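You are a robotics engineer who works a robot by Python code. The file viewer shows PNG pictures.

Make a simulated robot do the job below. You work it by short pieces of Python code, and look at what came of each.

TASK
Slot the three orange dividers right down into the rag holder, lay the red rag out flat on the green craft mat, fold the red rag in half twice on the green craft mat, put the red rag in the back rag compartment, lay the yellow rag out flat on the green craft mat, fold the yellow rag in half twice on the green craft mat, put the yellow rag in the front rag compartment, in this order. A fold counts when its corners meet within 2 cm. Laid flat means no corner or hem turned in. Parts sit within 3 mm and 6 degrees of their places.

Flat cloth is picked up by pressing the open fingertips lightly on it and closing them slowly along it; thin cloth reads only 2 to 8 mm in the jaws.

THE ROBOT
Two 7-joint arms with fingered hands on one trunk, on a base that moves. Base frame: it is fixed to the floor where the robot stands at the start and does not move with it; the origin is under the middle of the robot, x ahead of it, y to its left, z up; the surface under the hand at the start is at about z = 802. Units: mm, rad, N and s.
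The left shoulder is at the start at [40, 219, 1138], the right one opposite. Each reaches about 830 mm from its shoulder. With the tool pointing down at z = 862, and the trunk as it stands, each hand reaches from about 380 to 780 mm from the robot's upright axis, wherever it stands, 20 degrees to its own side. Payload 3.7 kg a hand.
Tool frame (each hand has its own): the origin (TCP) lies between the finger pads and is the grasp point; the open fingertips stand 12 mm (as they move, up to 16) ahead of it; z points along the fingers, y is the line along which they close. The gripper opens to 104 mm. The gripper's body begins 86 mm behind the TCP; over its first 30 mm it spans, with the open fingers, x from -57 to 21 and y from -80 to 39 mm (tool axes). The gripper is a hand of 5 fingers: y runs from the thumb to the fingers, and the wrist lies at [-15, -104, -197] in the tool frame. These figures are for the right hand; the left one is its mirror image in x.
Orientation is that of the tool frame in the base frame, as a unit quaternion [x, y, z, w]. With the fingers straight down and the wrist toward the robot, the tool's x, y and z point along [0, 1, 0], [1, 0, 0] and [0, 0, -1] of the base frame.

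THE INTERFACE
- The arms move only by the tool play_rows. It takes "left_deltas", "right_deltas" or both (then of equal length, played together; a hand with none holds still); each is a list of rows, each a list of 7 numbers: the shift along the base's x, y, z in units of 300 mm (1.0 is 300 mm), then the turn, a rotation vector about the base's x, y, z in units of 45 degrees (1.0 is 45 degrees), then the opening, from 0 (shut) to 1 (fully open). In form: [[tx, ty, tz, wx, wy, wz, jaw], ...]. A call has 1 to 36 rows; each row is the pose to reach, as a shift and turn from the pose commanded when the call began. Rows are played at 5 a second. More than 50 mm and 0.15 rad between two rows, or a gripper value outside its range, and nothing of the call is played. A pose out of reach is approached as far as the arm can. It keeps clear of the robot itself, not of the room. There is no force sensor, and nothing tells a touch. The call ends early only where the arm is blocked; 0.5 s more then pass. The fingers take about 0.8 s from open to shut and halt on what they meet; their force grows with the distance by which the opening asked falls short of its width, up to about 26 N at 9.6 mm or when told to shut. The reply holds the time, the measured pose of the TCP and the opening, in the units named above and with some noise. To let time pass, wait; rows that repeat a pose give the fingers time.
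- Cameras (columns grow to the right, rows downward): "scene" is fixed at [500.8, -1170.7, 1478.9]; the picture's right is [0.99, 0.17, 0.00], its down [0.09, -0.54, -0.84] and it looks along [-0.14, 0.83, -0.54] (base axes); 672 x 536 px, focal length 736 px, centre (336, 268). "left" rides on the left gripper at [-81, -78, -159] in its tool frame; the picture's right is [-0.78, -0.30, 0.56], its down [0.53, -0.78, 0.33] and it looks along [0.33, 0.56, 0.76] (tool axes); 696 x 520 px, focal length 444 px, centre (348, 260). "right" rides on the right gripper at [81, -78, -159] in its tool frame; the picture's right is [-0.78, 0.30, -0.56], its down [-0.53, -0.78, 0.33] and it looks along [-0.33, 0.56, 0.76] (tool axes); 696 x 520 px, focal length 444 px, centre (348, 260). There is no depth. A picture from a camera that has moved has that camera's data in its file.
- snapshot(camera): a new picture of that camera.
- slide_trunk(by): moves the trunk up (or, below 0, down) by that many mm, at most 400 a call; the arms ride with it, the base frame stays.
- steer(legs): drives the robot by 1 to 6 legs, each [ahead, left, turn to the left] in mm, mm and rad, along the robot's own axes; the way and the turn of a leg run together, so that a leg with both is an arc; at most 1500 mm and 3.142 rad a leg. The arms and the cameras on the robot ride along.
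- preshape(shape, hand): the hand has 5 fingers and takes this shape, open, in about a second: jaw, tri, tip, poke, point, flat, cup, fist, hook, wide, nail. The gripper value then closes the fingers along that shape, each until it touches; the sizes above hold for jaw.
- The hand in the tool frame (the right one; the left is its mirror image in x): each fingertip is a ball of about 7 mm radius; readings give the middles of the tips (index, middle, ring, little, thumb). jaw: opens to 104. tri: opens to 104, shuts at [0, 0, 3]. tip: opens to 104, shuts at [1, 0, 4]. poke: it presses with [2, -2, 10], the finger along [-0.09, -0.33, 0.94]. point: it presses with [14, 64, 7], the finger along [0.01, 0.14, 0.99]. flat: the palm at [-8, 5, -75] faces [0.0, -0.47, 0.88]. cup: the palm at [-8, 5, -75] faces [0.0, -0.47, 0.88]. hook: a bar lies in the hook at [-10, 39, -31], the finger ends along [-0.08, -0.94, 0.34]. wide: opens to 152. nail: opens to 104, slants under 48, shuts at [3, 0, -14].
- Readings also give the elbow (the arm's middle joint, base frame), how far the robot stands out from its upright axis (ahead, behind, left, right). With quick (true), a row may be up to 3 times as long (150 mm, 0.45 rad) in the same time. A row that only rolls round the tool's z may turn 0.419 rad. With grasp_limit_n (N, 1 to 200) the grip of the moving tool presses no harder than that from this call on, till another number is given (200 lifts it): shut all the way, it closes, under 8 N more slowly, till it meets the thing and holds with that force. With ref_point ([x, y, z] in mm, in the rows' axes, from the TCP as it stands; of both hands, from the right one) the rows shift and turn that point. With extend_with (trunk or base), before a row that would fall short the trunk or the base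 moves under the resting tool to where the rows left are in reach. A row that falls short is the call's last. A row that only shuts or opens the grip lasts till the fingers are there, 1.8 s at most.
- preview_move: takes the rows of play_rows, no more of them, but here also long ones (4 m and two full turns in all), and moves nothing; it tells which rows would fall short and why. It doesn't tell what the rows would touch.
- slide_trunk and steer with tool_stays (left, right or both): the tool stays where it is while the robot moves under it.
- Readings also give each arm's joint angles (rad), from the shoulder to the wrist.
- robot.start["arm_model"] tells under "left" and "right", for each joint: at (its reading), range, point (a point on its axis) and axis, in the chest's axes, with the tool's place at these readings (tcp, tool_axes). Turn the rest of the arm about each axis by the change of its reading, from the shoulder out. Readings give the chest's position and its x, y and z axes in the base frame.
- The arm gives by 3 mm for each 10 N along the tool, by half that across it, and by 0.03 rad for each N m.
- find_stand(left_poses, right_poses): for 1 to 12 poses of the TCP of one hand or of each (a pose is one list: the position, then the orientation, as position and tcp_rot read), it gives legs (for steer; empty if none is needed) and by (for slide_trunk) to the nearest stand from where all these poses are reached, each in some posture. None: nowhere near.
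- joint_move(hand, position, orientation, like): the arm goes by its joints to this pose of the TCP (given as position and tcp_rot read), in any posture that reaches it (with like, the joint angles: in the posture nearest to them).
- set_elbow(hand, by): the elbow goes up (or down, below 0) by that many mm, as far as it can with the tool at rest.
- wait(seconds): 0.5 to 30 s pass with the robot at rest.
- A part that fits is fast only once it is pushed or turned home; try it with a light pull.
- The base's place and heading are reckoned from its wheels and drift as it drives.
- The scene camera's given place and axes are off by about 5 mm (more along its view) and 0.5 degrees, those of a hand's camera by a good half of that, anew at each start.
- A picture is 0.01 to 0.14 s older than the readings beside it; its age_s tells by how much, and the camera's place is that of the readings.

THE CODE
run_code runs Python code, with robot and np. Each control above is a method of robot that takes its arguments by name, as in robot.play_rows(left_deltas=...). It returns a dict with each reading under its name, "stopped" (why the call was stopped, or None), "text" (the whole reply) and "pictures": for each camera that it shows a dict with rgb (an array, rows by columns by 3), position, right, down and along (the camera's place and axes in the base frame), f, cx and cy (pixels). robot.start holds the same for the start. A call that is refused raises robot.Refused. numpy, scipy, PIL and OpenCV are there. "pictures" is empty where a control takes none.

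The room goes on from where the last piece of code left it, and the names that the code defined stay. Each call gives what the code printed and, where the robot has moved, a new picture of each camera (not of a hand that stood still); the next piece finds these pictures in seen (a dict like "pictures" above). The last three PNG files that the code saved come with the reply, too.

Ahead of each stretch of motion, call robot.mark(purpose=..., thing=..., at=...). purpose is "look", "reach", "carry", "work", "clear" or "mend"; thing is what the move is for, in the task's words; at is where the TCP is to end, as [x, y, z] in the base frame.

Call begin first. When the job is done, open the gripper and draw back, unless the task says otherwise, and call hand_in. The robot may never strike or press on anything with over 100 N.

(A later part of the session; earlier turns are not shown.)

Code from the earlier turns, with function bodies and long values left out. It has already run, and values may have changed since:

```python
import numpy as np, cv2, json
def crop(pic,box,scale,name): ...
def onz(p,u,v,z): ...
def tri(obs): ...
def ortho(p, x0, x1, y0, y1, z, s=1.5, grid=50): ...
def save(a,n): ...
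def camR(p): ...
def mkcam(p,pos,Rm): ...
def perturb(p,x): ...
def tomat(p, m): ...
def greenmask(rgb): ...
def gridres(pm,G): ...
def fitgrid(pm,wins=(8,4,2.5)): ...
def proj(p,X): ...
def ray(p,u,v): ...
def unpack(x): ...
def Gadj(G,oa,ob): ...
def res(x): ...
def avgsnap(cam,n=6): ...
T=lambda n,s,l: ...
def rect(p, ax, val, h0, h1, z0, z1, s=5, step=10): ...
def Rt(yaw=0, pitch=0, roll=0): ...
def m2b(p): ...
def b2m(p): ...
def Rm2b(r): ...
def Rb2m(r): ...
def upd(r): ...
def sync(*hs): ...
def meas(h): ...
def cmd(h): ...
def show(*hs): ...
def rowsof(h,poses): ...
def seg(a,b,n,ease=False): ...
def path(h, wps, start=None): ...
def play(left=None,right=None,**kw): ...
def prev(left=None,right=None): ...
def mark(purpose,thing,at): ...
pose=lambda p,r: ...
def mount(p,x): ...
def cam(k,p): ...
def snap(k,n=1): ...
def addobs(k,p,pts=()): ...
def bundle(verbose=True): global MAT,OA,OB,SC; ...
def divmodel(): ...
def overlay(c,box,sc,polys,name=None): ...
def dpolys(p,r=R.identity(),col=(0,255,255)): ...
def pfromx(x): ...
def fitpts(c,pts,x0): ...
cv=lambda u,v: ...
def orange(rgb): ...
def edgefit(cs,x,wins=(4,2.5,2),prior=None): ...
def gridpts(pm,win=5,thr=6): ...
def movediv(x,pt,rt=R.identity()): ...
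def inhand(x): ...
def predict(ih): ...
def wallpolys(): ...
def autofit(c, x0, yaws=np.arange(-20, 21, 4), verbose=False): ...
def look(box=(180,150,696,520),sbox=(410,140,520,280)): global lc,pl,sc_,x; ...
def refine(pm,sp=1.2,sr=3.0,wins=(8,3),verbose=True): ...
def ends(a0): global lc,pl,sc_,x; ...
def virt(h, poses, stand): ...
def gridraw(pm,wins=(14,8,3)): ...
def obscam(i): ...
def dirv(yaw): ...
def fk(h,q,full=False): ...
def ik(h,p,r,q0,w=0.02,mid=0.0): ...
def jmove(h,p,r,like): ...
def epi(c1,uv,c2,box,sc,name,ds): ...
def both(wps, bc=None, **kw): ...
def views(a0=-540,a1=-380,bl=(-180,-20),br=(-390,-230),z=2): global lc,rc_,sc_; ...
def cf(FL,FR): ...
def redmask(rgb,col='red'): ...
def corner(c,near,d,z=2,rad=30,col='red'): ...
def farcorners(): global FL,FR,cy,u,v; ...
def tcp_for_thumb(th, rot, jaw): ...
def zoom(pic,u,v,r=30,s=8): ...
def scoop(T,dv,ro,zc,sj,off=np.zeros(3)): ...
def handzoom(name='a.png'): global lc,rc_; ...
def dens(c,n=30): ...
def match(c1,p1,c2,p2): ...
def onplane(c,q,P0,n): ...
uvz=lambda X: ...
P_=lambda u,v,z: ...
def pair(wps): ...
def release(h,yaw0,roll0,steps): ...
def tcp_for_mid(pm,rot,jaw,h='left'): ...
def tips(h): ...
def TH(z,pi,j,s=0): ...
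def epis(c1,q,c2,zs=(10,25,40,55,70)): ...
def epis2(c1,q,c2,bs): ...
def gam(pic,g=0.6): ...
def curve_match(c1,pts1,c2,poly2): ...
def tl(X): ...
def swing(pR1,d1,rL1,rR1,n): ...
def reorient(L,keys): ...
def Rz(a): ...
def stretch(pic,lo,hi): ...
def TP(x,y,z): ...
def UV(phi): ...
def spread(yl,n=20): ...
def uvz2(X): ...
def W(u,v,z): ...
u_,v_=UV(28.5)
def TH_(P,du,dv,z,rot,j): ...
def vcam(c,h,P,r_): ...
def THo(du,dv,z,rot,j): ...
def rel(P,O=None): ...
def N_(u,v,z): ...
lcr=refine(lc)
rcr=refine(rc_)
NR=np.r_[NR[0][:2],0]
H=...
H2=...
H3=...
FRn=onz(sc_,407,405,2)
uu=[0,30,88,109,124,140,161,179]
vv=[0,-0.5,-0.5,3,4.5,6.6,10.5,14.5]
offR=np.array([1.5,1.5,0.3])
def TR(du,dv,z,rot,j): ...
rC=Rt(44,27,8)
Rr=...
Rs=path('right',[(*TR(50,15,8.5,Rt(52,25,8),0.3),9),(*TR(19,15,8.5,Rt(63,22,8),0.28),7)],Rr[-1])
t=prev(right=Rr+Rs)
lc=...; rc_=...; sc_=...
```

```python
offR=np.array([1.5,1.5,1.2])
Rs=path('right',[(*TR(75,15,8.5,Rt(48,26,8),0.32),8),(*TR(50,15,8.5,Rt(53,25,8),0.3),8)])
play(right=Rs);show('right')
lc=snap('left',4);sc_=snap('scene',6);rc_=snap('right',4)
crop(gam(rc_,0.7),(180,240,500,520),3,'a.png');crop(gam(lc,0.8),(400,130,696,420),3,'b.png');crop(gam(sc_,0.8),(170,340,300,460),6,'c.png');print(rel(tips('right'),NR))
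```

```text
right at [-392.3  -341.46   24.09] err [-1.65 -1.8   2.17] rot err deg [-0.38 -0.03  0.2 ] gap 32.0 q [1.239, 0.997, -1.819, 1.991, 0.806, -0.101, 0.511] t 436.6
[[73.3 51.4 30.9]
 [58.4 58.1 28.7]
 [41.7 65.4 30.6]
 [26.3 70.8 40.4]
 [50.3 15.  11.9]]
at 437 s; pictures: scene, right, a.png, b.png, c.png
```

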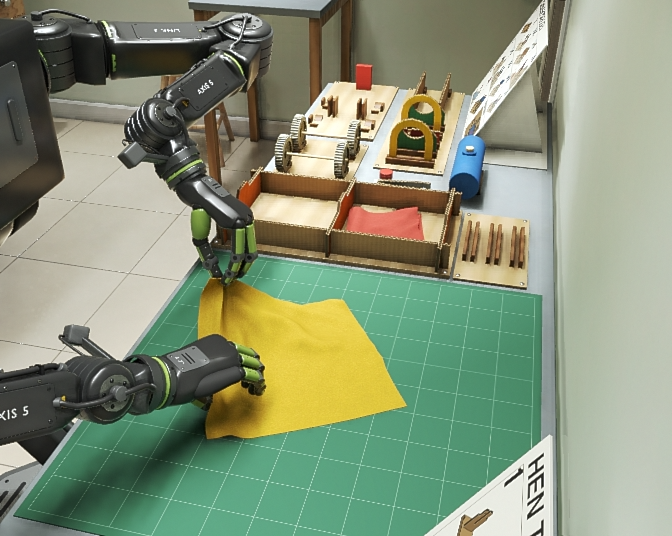

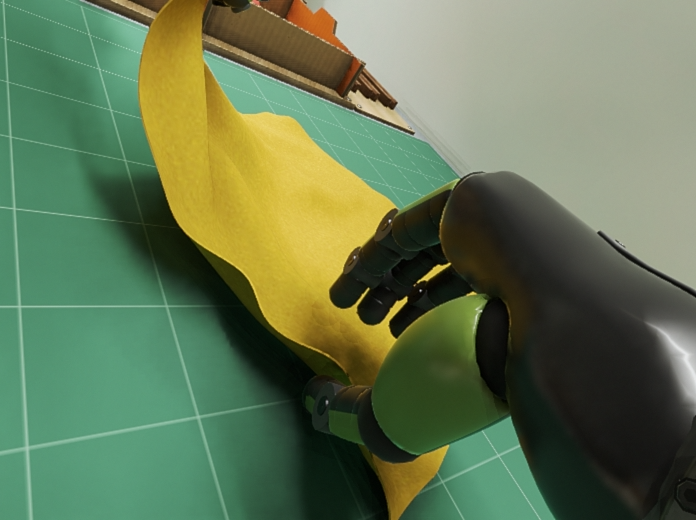

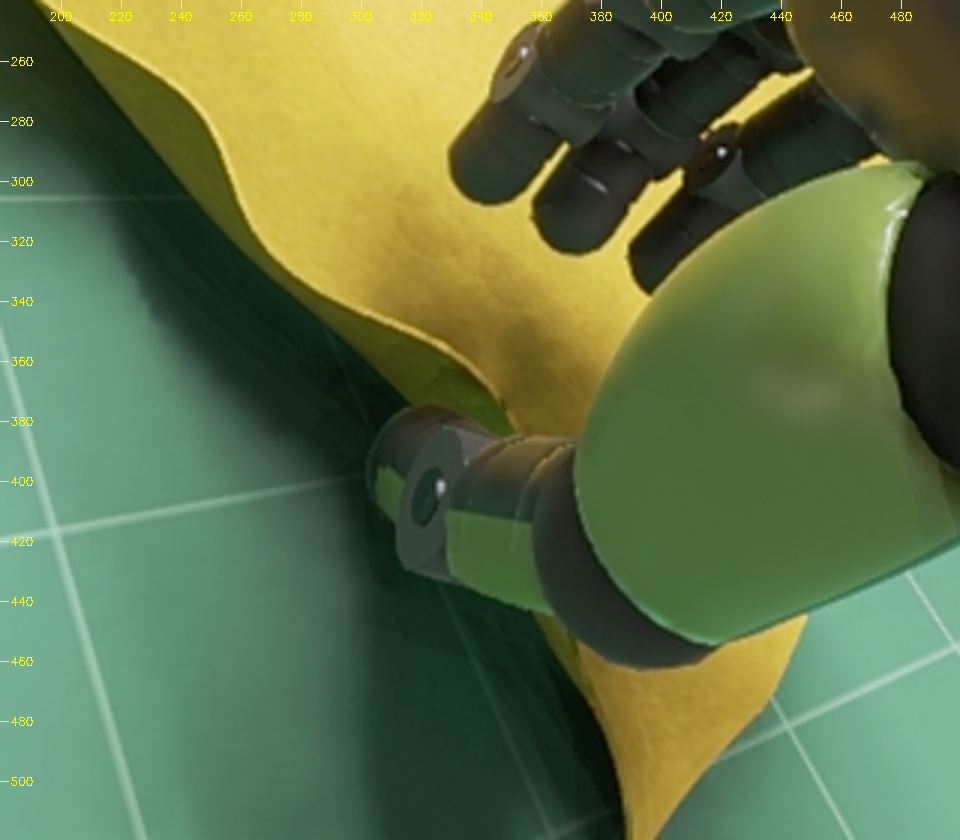

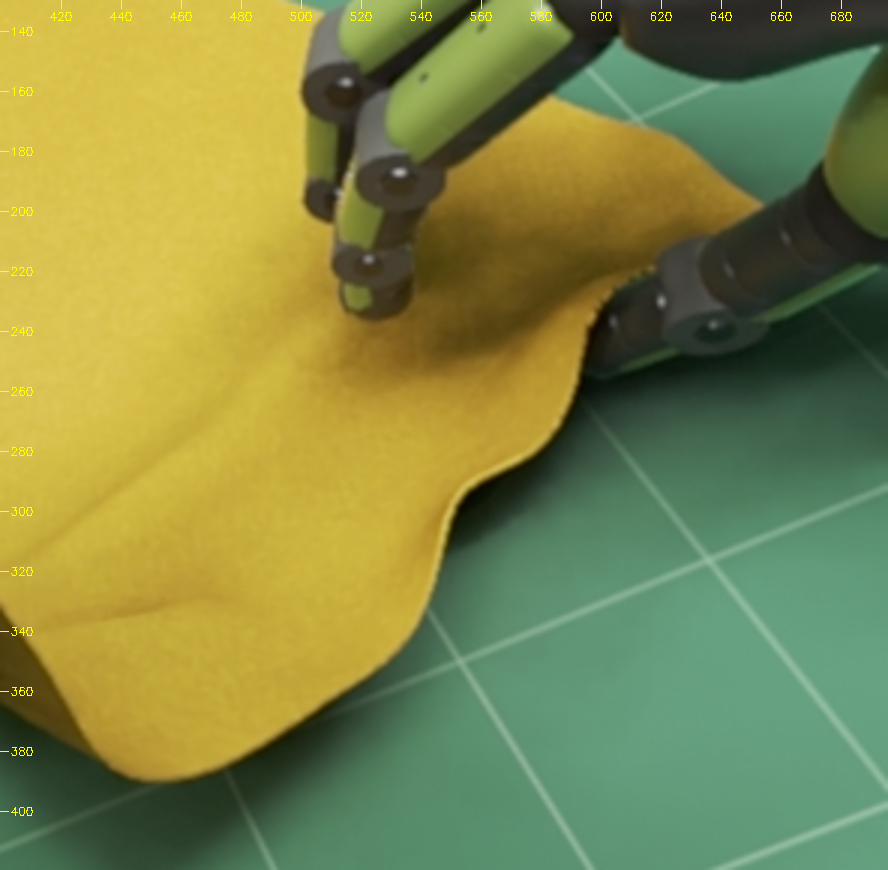

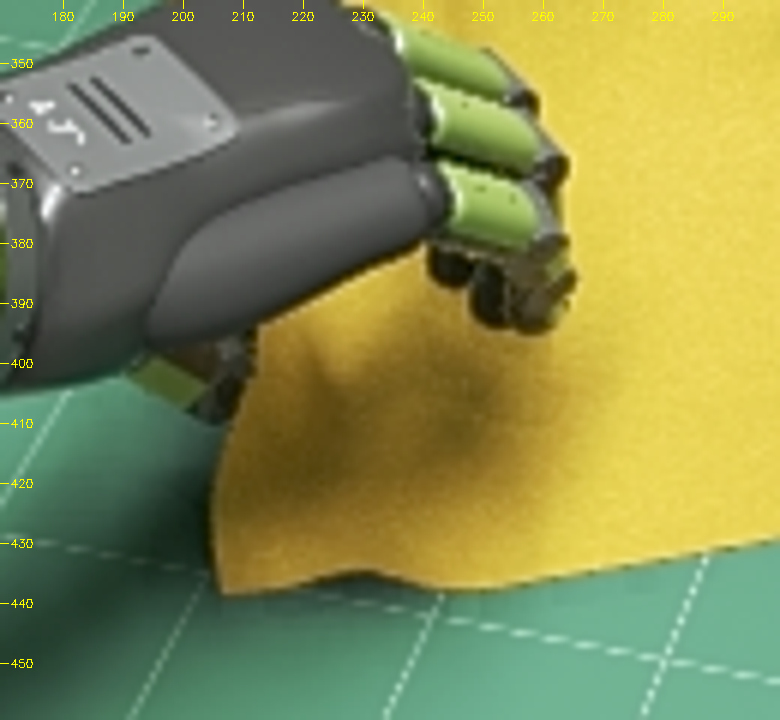

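```python
offR=np.array([1.5,1.5,-0.3])
Rs=path('right',[(*TR(34,16,8.5,Rt(59,24,8),0.29),6),(*TR(19,17,8.5,Rt(65,22,8),0.28),5)])
play(right=Rs);show('right')
lc=snap('left',4);sc_=snap('scene',6);rc_=snap('right',4)
crop(gam(rc_,0.7),(240,260,460,500),4,'a.png');crop(gam(lc,0.8),(480,110,696,330),4,'b.png');crop(gam(sc_,0.8),(180,370,290,460),8,'c.png');print(rel(tips('right'),NR))
```

```text
right at [-379.61 -363.89   20.49] err [-1.75  0.13  1.55] rot err deg [ 0.06 -0.    0.39] gap 29.2 q [1.789, 0.752, -2.522, 1.798, 0.754, 0.368, 0.761] t 438.2
[[50.2 47.5 26. ]
 [37.  56.8 22.8]
 [23.9 68.7 24.6]
 [ 8.6 76.2 34.7]
 [21.  18.7  9.2]]
at 438 s; pictures: scene, right, a.png, b.png, c.png
```

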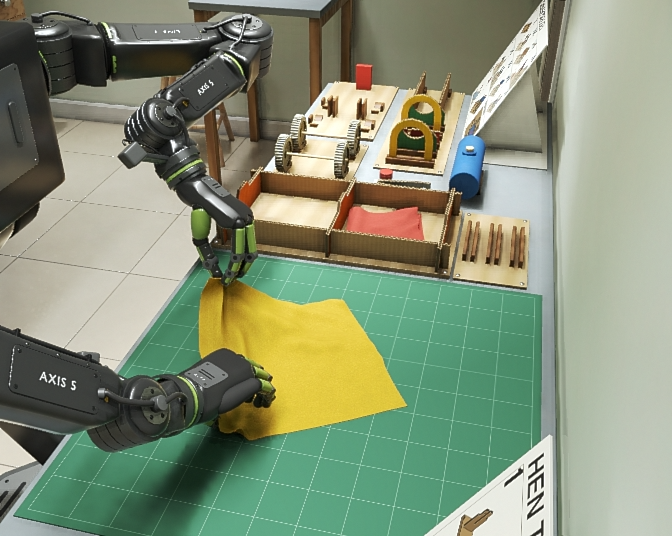

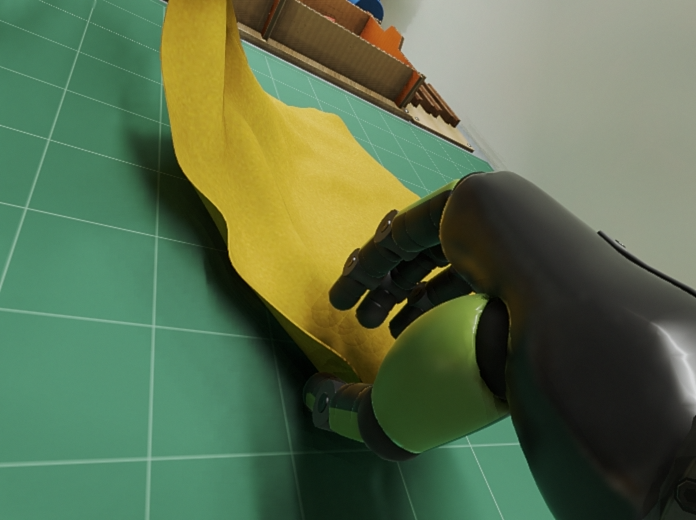

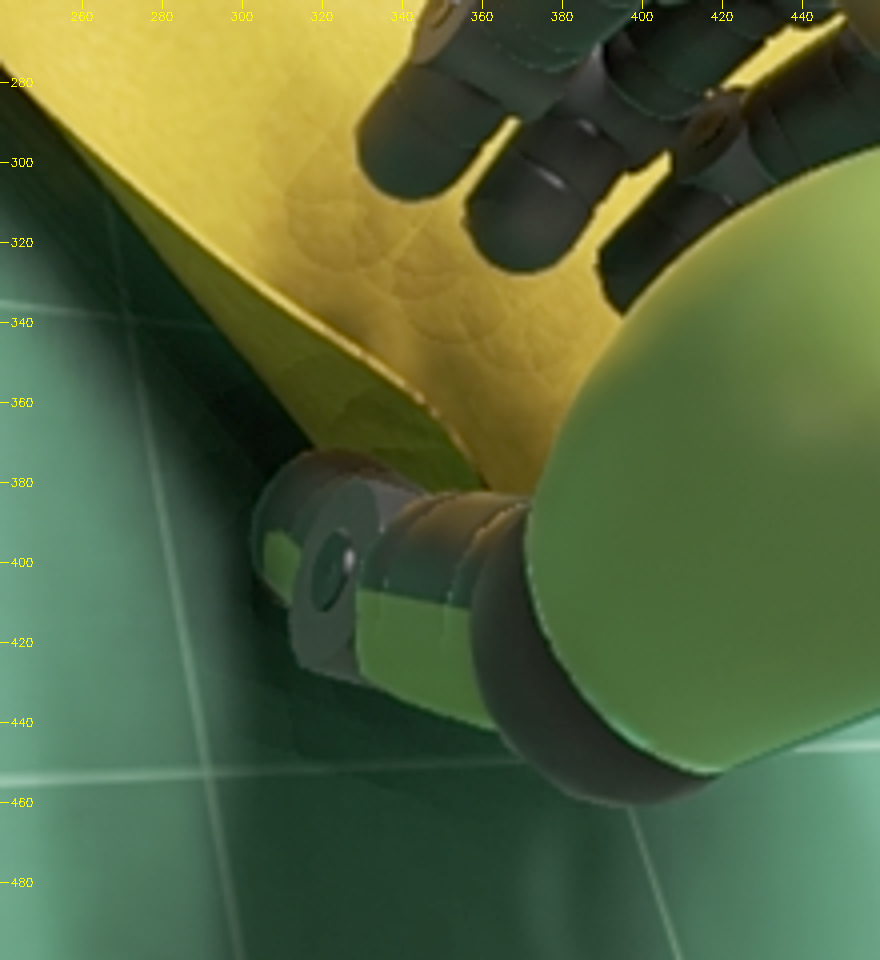

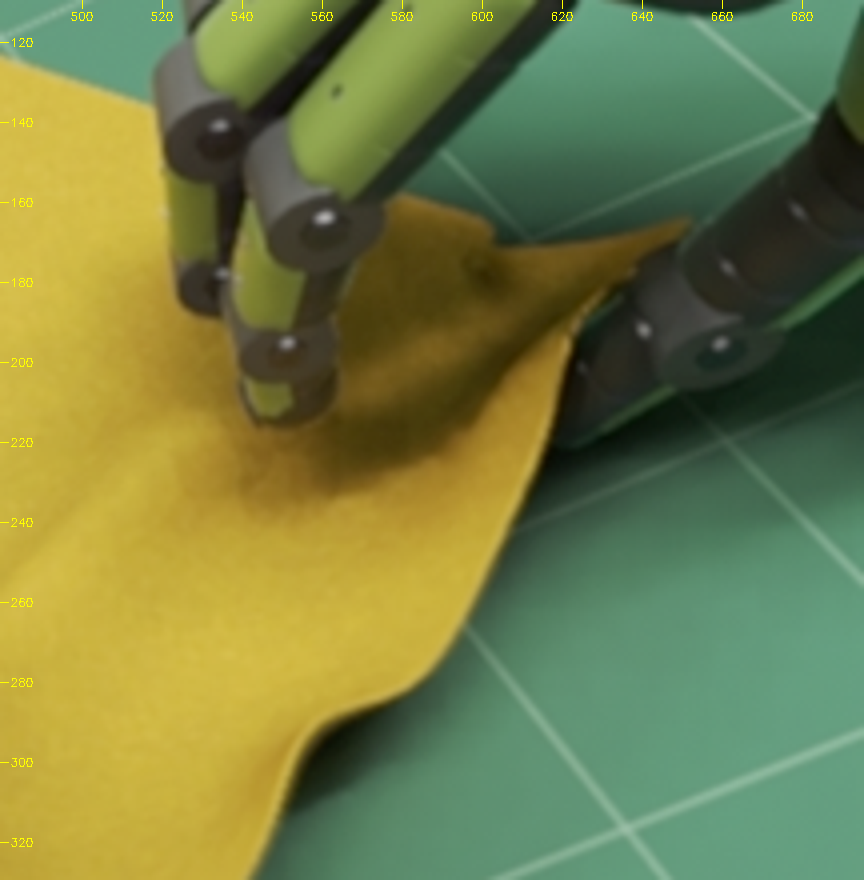

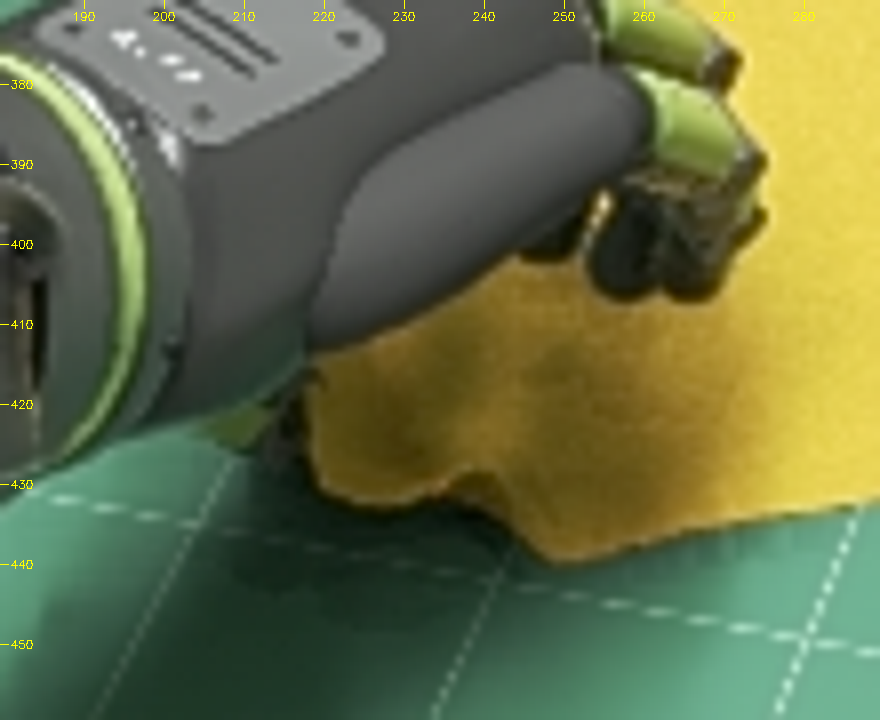

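```python
lc=snap('left',6);sc_=snap('scene',10);rc_=snap('right',6);lcr=refine(lc);rcr=refine(rc_)
for q in ((219,429),(218,420),(221,431)): X,e=tri([(lcr,652,165),(sc_,*q)]);print(rel(X,NR),e)
H=curve_match(rcr,[(358,378),(350,364),(335,351),(310,335),(280,312)],lcr,[(652,165),(636,178),(624,192),(618,215),(608,242),(595,268)]);print(rel(H,NR))
P0,r0=meas('right');print(tl(H));print(rel(tips('right'),NR),proj(lcr,tips('right')).round(),proj(sc_,tips('right')).round())
```

```text
refine n 312 med 0.05 [ 0.96 -0.23  0.33  0.86 -1.31  0.79]
refine n 168 med 0.08 [ 0.72 -0.51  0.24  1.47 -1.3   0.46]
[-9.  17.6 23.3] [0.7, 0.7]
[-1.8 17.  31.3] [0.3, 0.3]
[-10.9  18.9  21.2] [0.1, 0.1]
(358, 378) [-383.1 -386.8   29.7] [632.3 182.3] 0.0
(350, 364) [-386.  -381.8   30.9] [627.7 187.7] 0.0
(335, 351) [-390.4 -375.8   30. ] [622.6 197.6] 0.2
(310, 335) [-398.6 -368.    27.8] [618. 215.] 0.0
(280, 312) [-408.5 -357.    25.9] [610.1 236.4] 0.2
[[13.7 19.8 29.7]
 [19.5 19.7 30.9]
 [26.8 18.7 30. ]
 [37.6 15.2 27.8]
 [52.  11.7 25.9]]
[[ -4.  -17.2 -17.6]
 [  0.7 -13.7 -16.8]
 [  6.8 -10.6 -13.7]
 [ 17.   -8.1  -8.9]
 [ 29.8  -3.3  -3. ]]
[[50.2 47.5 26. ]
 [37.  56.8 22.8]
 [23.9 68.7 24.6]
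 [ 8.6 76.2 34.7]
 [21.  18.7  9.2]] [[554. 209.]
 [552. 192.]
 [547. 170.]
 [551. 140.]
 [621. 212.]] [[237. 391.]
 [246. 398.]
 [256. 402.]
 [264. 404.]
 [218. 420.]]
at 438 s; pictures: none, as the robot has not moved
```

```python
Rs=[TR(18,17,9.5,Rt(65,19,8),0.22),TR(17,17,10.5,Rt(65,16,8),0.15),TR(16,17,11.5,Rt(65,14,8),0.08),TR(16,17,12,Rt(65,13,8),0.02)]
Rs+=[(Rs[-1][0],Rs[-1][1],0)]*2
play(right=Rs,grasp_limit_n=9);show()
lc=snap('left',4);sc_=snap('scene',8);rc_=snap('right',4)
crop(gam(rc_,0.7),(240,260,460,460),4,'a.png');crop(gam(lc,0.8),(480,110,696,330),4,'b.png');save(ortho(sc_,-540,-100,-460,-20,2,2.2),'c.png');print(rel(tips('right'),NR))
```

```text
left at [-445.3  -207.81  105.19] err [-0.79 -0.36  1.19] rot err deg [0.24 0.12 0.1 ] gap 7.7 q [1.489, 0.744, -1.733, 2.459, 0.623, -1.37, 1.953] t 440.5
right at [-383.41 -377.7    16.29] err [-2.01 -0.41  0.15] rot err deg [-0.15  0.27  0.34] gap 0.0 q [1.876, 0.7, -2.576, 1.813, 0.463, 0.279, 1.129] t 440.5
[[ 31.5  23.1  13.6]
 [ 16.4  32.9  11. ]
 [  0.6  41.5  11.8]
 [-14.1  50.   22.4]
 [ 17.4  16.3  10.6]]
at 441 s; pictures: scene, right, a.png, b.png, c.png
```

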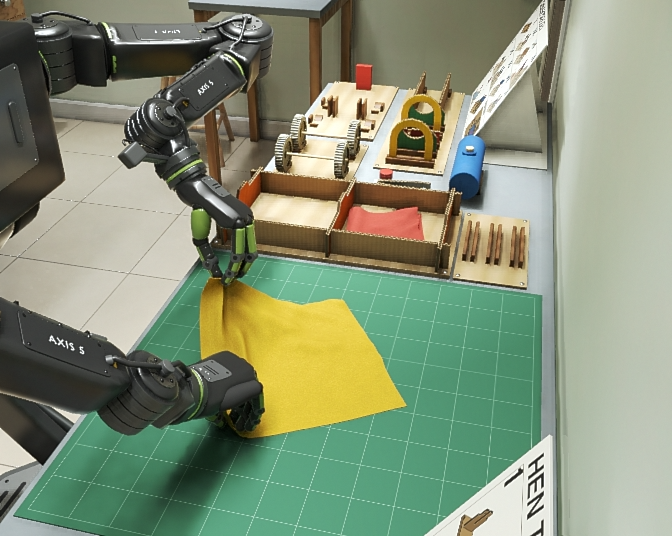

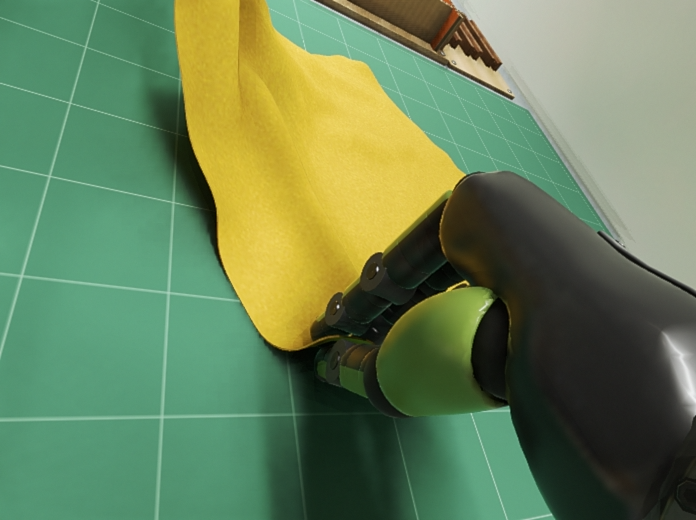

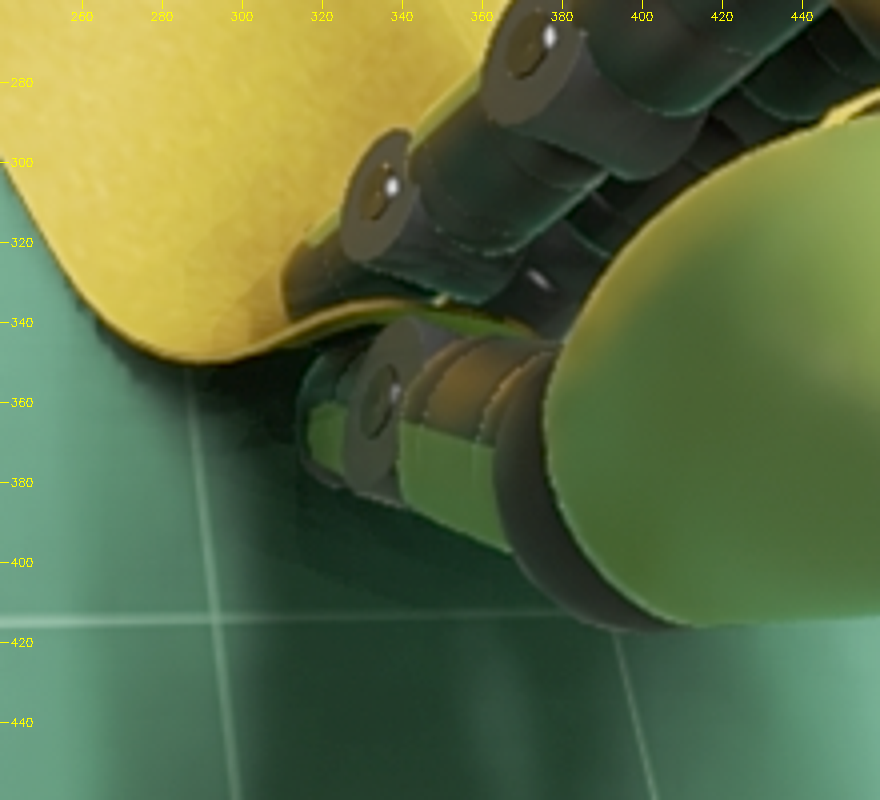

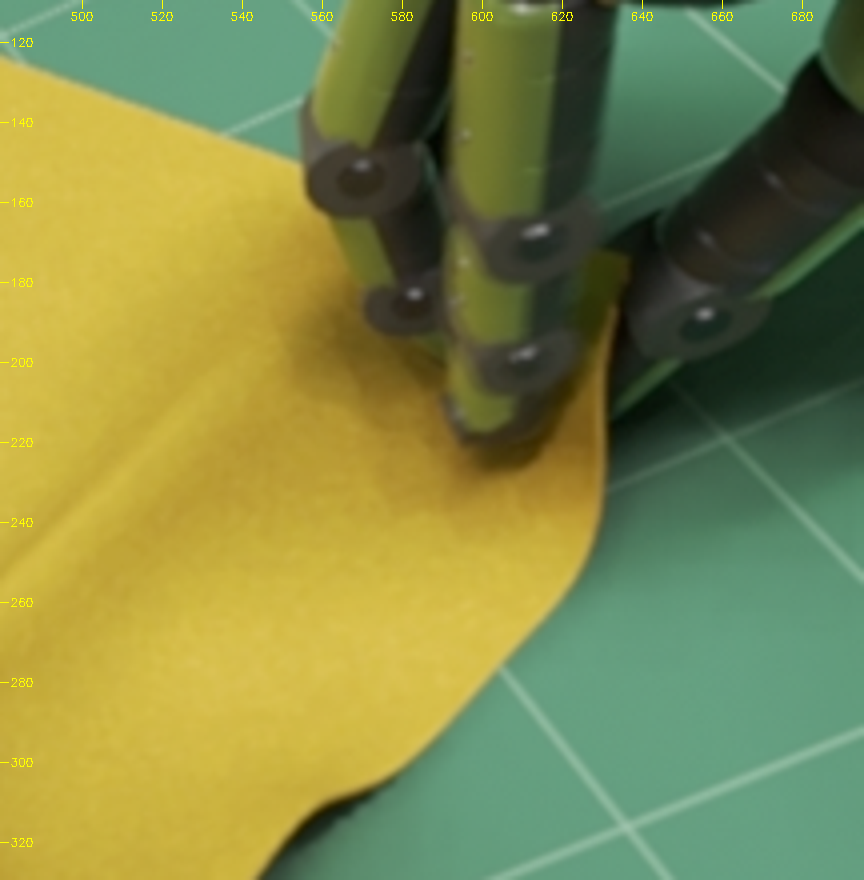

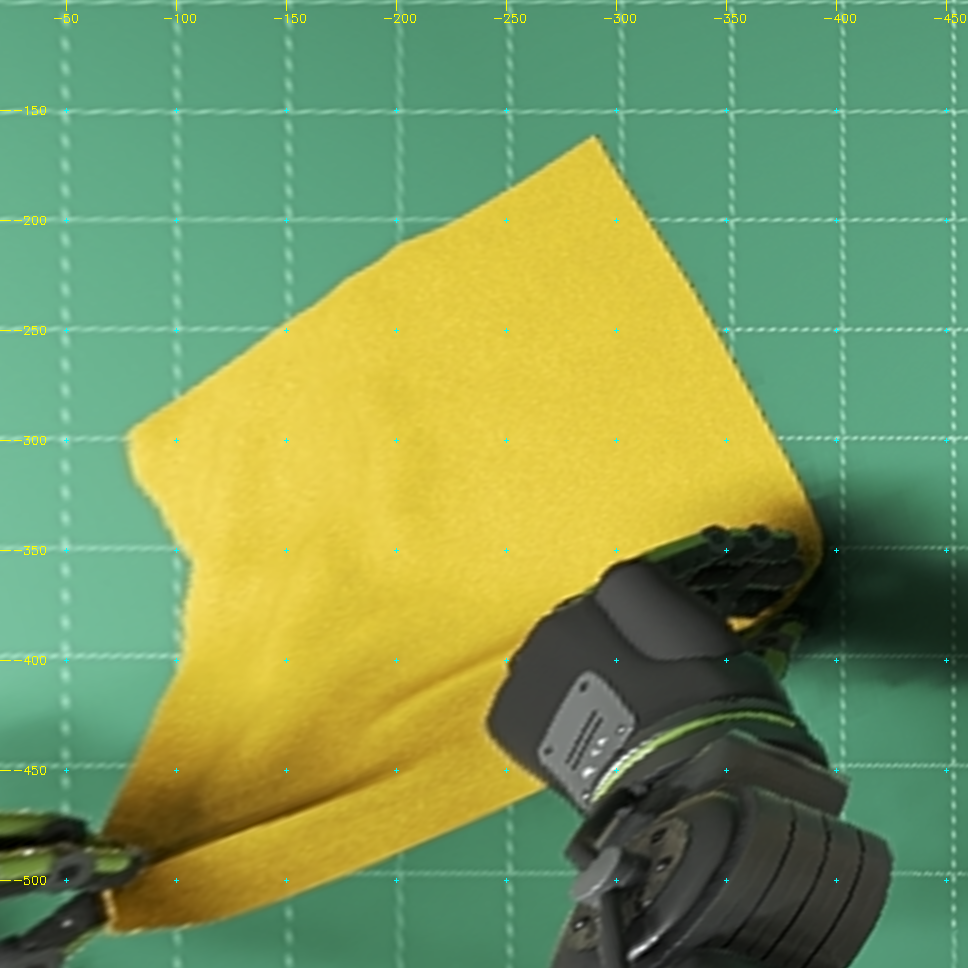

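```python
import linecache
ks=sorted([k for k in linecache.cache if k.startswith('code') and k[4:].isdigit()],key=lambda k:int(k[4:]));print(len(ks),ks[:3],ks[-3:])
src={k:''.join(linecache.cache[k][2]) for k in ks}
import re
for k in ks:
    m=re.findall(r"mark\('(\w+)','([\w ]+)'",src[k])
    if m and 'red' in m[0][1]: print(k,m[0][0],len(src[k]),end=' | ')
```

```text
249 ['code0', 'code1', 'code2'] ['code246', 'code247', 'code248']
code40 reach 650 | code42 reach 503 | code43 work 225 | code44 mend 319 | code45 reach 357 | code46 reach 348 | code47 work 241 | code52 reach 654 | code54 reach 311 | code55 work 369 | code56 clear 423 | code58 reach 262 | code62 reach 376 | code65 work 905 | code66 work 1119 | code67 clear 531 | code68 clear 530 | code69 reach 560 | code70 mend 526 | code71 reach 610 | code73 mend 533 | code74 mend 651 | code75 work 617 | code76 work 574 | code77 mend 583 | code79 work 453 | code80 work 778 | code85 mend 595 | code87 mend 599 | code88 mend 504 | code89 mend 239 | code90 clear 403 | code93 work 857 | code96 reach 399 | code99 mend 285 | code101 reach 618 | code102 work 521 | code105 work 498 | code108 reach 811 | code110 reach 526 | code112 work 713 | code114 work 408 | code116 work 544 | code117 work 559 | code118 clear 1084 | code121 reach 695 | code123 reach 519 | code125 carry 493 | code126 carry 495 | code127 carry 365 | code129 clear 489 | code130 mend 714 | code131 mend 335 | code132 mend 320 | code133 mend 378 | code134 mend 564 | code135 mend 372 | code136 clear 279 | code138 mend 497 | code139 mend 480 | code140 mend 643 | code141 mend 366 | code142 mend 329 | code143 clear 446 |
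at 441 s; pictures: none, as the robot has not moved
```

```python
u_,v_=UV(31.5);FR=np.array([-161,-289.5,0.])
def F_(u,v,z): return FR+u*u_+v*v_+np.array([0,0,z])
print(rel(cmd('left')[0],FR),rel(cmd('right')[0],FR),rel([-300,-78,0],FR))
Wa=[(F_(226,-200,106),Rt(8,1,-19),F_(32,-226,52),Rt(58,10,10),0,14),(F_(238,-202,116),Rt(20,0,-21),F_(24,-210,104),Rt(46,6,13),0,18),(F_(241,-202,140),Rt(32,-2,-23),F_(20,-203,140),Rt(36,2,15),0,16)]
Wb=[(F_(241,-168,120),Rt(42,-5,-25),F_(20,-168,120),Rt(28,-3,15),0,20),(F_(243,-105,82),Rt(53,-9,-25),F_(20,-105,82),Rt(20,-11,13),0,22),(F_(245,-52,26),Rt(62,-12,-25),F_(20,-50,24),Rt(12,-18,10),0,20)]
L,Rr=pair(Wa+Wb);t=prev(left=L,right=Rr);print(len(L),t[:400])
```

```text
[ 218.1 -198.9  104. ] [  40.3 -233.8   16.1] [253.  -8.   0.]
21 left hand would fall short: row 7, 8, 9, 10 (row 7: joint 4 at its end (1 is at the shoulder); short by 6.0 mm and 0.052 rad; another posture of the arm reaches the last pose; with extend_with the robot looks for a place from which the rows are in reach)
right hand would fall short: row 10, 11, 12, 13, 14, 15, 16, 17, 18, 19, 20, 21 (row 10: joint 3, 7 at its end (1 is at the shoulder); short by 8
at 444 s; pictures: scene
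```

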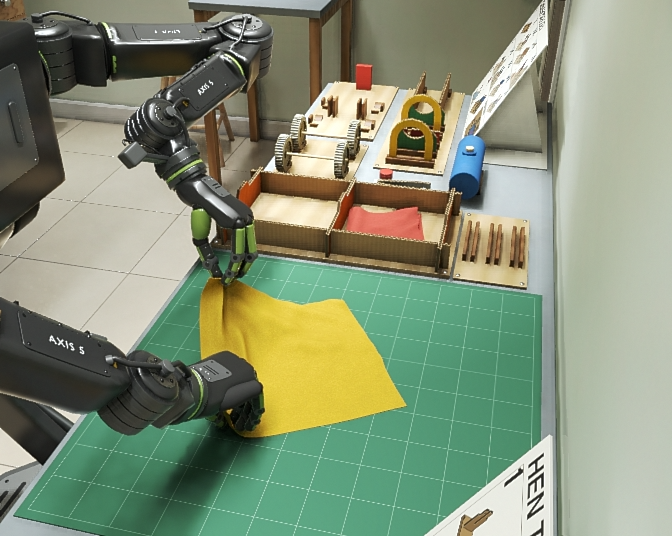

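```python
def mk1(r1,r2,r3,l1,l2,l3,vv):
    Wa=[(F_(224,-198,106),Rt(*l1),F_(35,-228,42),Rt(*r1),0,12),(F_(236,vv,116),Rt(*l2),F_(24,-210,100),Rt(*r2),0,18),(F_(241,vv,142),Rt(*l3),F_(20,-203,142),Rt(*r3),0,16)]
    return Wa
for r1,r2,r3 in (((52,22,8),(40,18,10),(33,8,14)),((50,16,8),(38,14,10),(32,6,14)),((55,24,8),(42,24,10),(32,12,14))):
    Wa=mk1(r1,r2,r3,(12,-1,-15),(28,-4,-14),(40,-6,-15),-198)
    Wb=[(F_(241,-168,120),Rt(46,-7,-20),F_(20,-168,120),Rt(27,0,15),0,20),(F_(243,-105,82),Rt(54,-10,-24),F_(20,-105,82),Rt(20,-10,13),0,22),(F_(245,-52,26),Rt(62,-12,-25),F_(20,-50,24),Rt(12,-18,10),0,20)]
    L,Rr=pair(Wa+Wb);t=prev(left=L,right=Rr);print(len(L),t[:300].replace('\n',' '))
```

```text
21 every row is in reach left fingertips at the last pose, as now bent (base frame): [[335.0, -255.0, 827.0], [322.0, -247.0, 820.0], [305.0, -242.0, 816.0], [292.0, -230.0, 821.0], [324.0, -263.0, 830.0]] right fingertips at the last pose, as now bent (base frame): [[429.0, -451.0, 825.0], [432.0, -46
21 every row is in reach left fingertips at the last pose, as now bent (base frame): [[335.0, -255.0, 827.0], [322.0, -247.0, 820.0], [305.0, -242.0, 816.0], [292.0, -230.0, 821.0], [324.0, -263.0, 830.0]] right fingertips at the last pose, as now bent (base frame): [[429.0, -451.0, 825.0], [432.0, -46
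21 every row is in reach left fingertips at the last pose, as now bent (base frame): [[335.0, -255.0, 827.0], [322.0, -247.0, 820.0], [305.0, -242.0, 816.0], [292.0, -230.0, 821.0], [324.0, -263.0, 830.0]] right fingertips at the last pose, as now bent (base frame): [[429.0, -451.0, 825.0], [432.0, -46
at 445 s; pictures: scene
```

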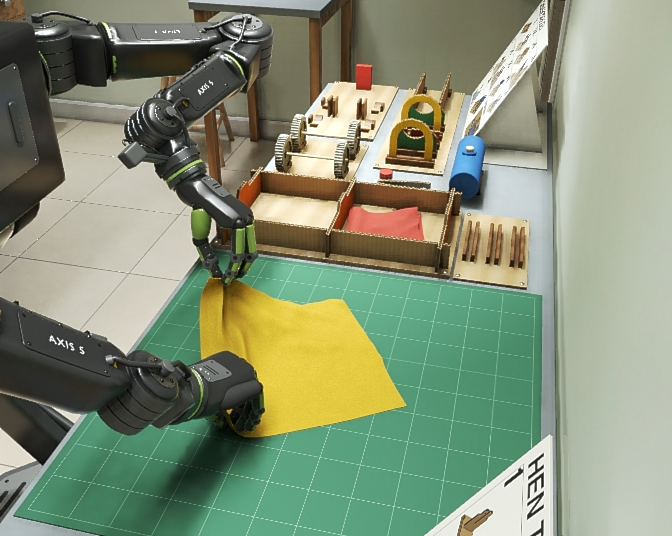

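```python
Wa=mk1((52,21,8),(40,18,10),(33,8,14),(12,-1,-15),(28,-4,-14),(40,-6,-15),-198)
L,Rr=pair(Wa);mark('work','yellow rag',Rr[-1][0]);play(left=L,right=Rr);show()
lc=snap('left',4);sc_=snap('scene',8);rc_=snap('right',4)
save(ortho(sc_,-540,-100,-460,-20,2,2.2),'c.png')
```

```text
left at [-457.81 -186.47  142.19] err [-2.07  1.    0.19] rot err deg [-0.14  0.36 -0.01] gap 7.1 q [1.669, 0.504, -1.663, 2.402, 1.122, -1.827, 2.66] t 448.2
right at [-347.57 -379.57  143.59] err [-3.04 -1.05  1.59] rot err deg [-0.28  0.02  0.45] gap 0.0 q [2.253, 0.731, -2.56, 2.016, 1.489, -0.152, 0.766] t 448.2
at 448 s; pictures: scene, right, left, c.png
```

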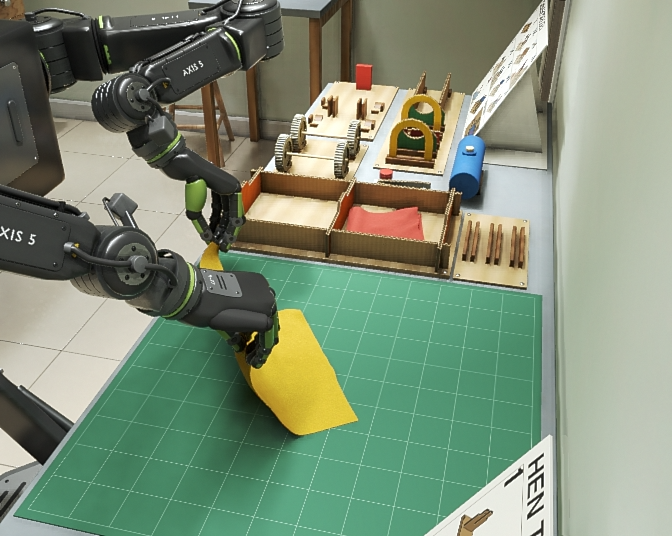

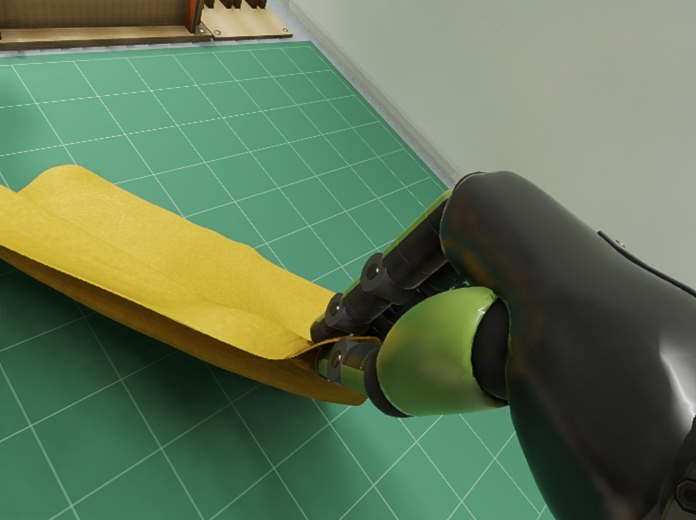

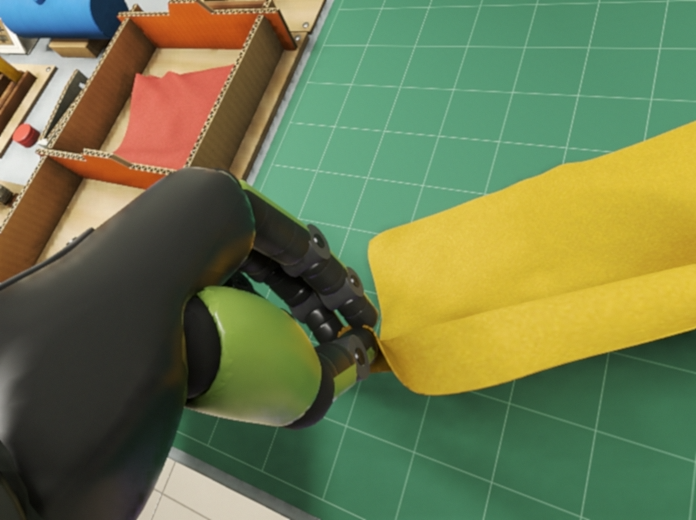

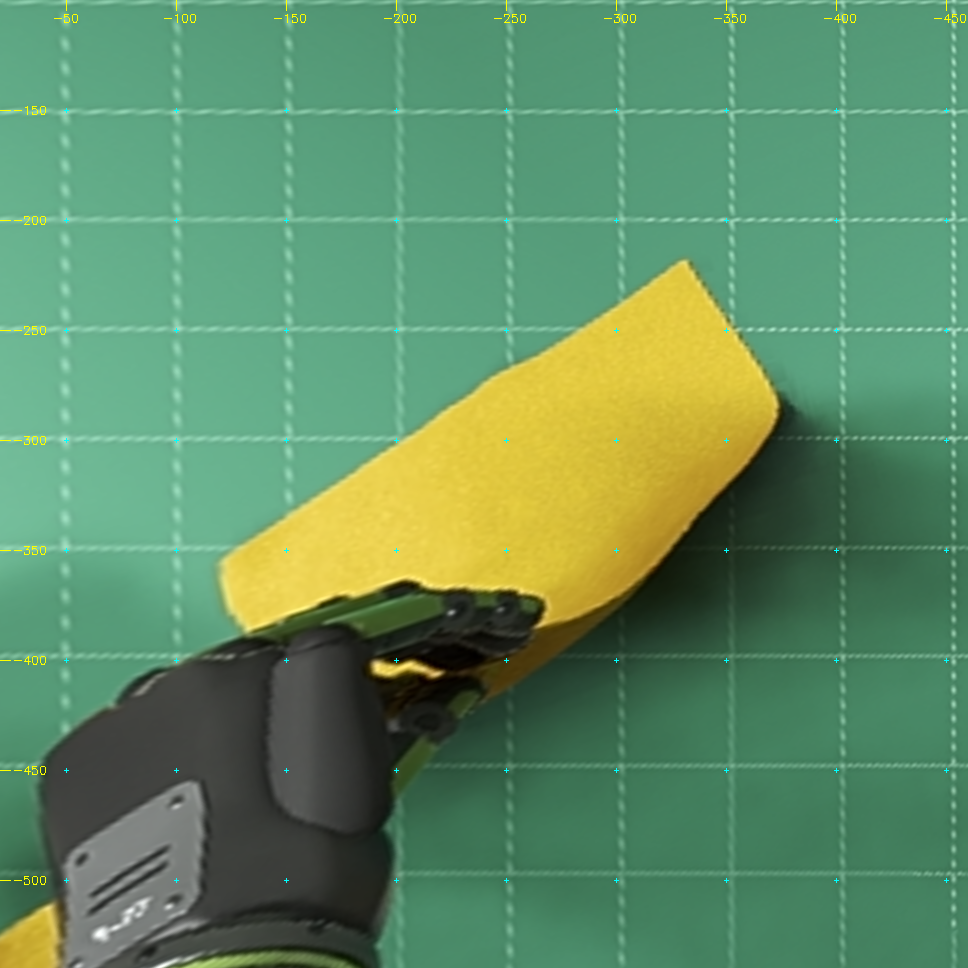

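```python
lcr=refine(lc);rcr=refine(rc_)
FR=onz(sc_,357.5,420,2)*[1,1,0];FL=onz(lcr,369,242,3)*[1,1,0];print(FR,FL,np.linalg.norm(FR-FL))
u_,v_=UV(33.3)
print(rel(cmd('left')[0],FR),rel(cmd('right')[0],FR),rel(FL,FR))
Wb=[(F_(243,-138,120),Rt(45,-7,-19),F_(21,-139,119),Rt(30,4,15),0,12),(F_(243,-116,104),Rt(50,-8,-22),F_(21,-116,103),Rt(26,-2,15),0,15),(F_(244,-76,72),Rt(56,-10,-24),F_(21,-76,70),Rt(20,-10,13),0,18),(F_(245,-44,45),Rt(61,-12,-25),F_(21,-42,43),Rt(15,-16,11),0,15)]
We=[(F_(246,-20,27),Rt(64,-13,-25),F_(21,-17,24),Rt(12,-19,10),0,12)]
L,Rr=pair(Wb+We);t=prev(left=L,right=Rr);print(len(L),t[:300])
if t.startswith('every'):
    L,Rr=pair(Wb);mark('work','yellow rag',We[0][2]);play(left=L,right=Rr);show()
    lc=snap('left',4);sc_=snap('scene',8);rc_=snap('right',4)
    crop(gam(lc,0.8),(280,200,600,480),3,'a.png');crop(gam(rc_,0.8),(130,200,450,480),3,'b.png');crop(gam(sc_,0.8),(190,260,390,470),4.5,'c.png')
```

```text
refine n 274 med 0.07 [ 2.06 -0.56  0.54  0.13  1.23 -0.29]
refine n 387 med 0.06 [ 1.49 -0.82 -0.56  0.05 -0.19  1.38]
[-218.26 -331.61    0.  ] [-359.52 -120.9     0.  ] 253.6835055544392
[ 250.9 -119.4  142. ] [  30.1 -131.3  142. ] [253.7  -2.4   0. ]
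14 every row is in reach
left fingertips at the last pose, as now bent (base frame): [[297.0, -281.0, 828.0], [282.0, -275.0, 821.0], [266.0, -270.0, 817.0], [252.0, -259.0, 822.0], [285.0, -289.0, 832.0]]
right fingertips at the last pose, as now bent (base frame): [[398.0, -473.0, 825.0], [400.0, -49
left at [-391.05 -148.24   46.49] err [-1.5   2.75  1.49] rot err deg [-0.28  0.16 -0.11] gap 7.1 q [1.45, 0.623, -1.831, 2.213, 0.773, -1.651, 2.927] t 451.8
right at [-266.06 -338.74   43.89] err [-1.16 -1.62  0.89] rot err deg [-0.11  0.17  0.11] gap 0.0 q [1.744, 0.414, -2.133, 1.401, 1.709, -0.733, 0.77] t 451.8
at 452 s; pictures: scene, right, left, a.png, b.png, c.png
```

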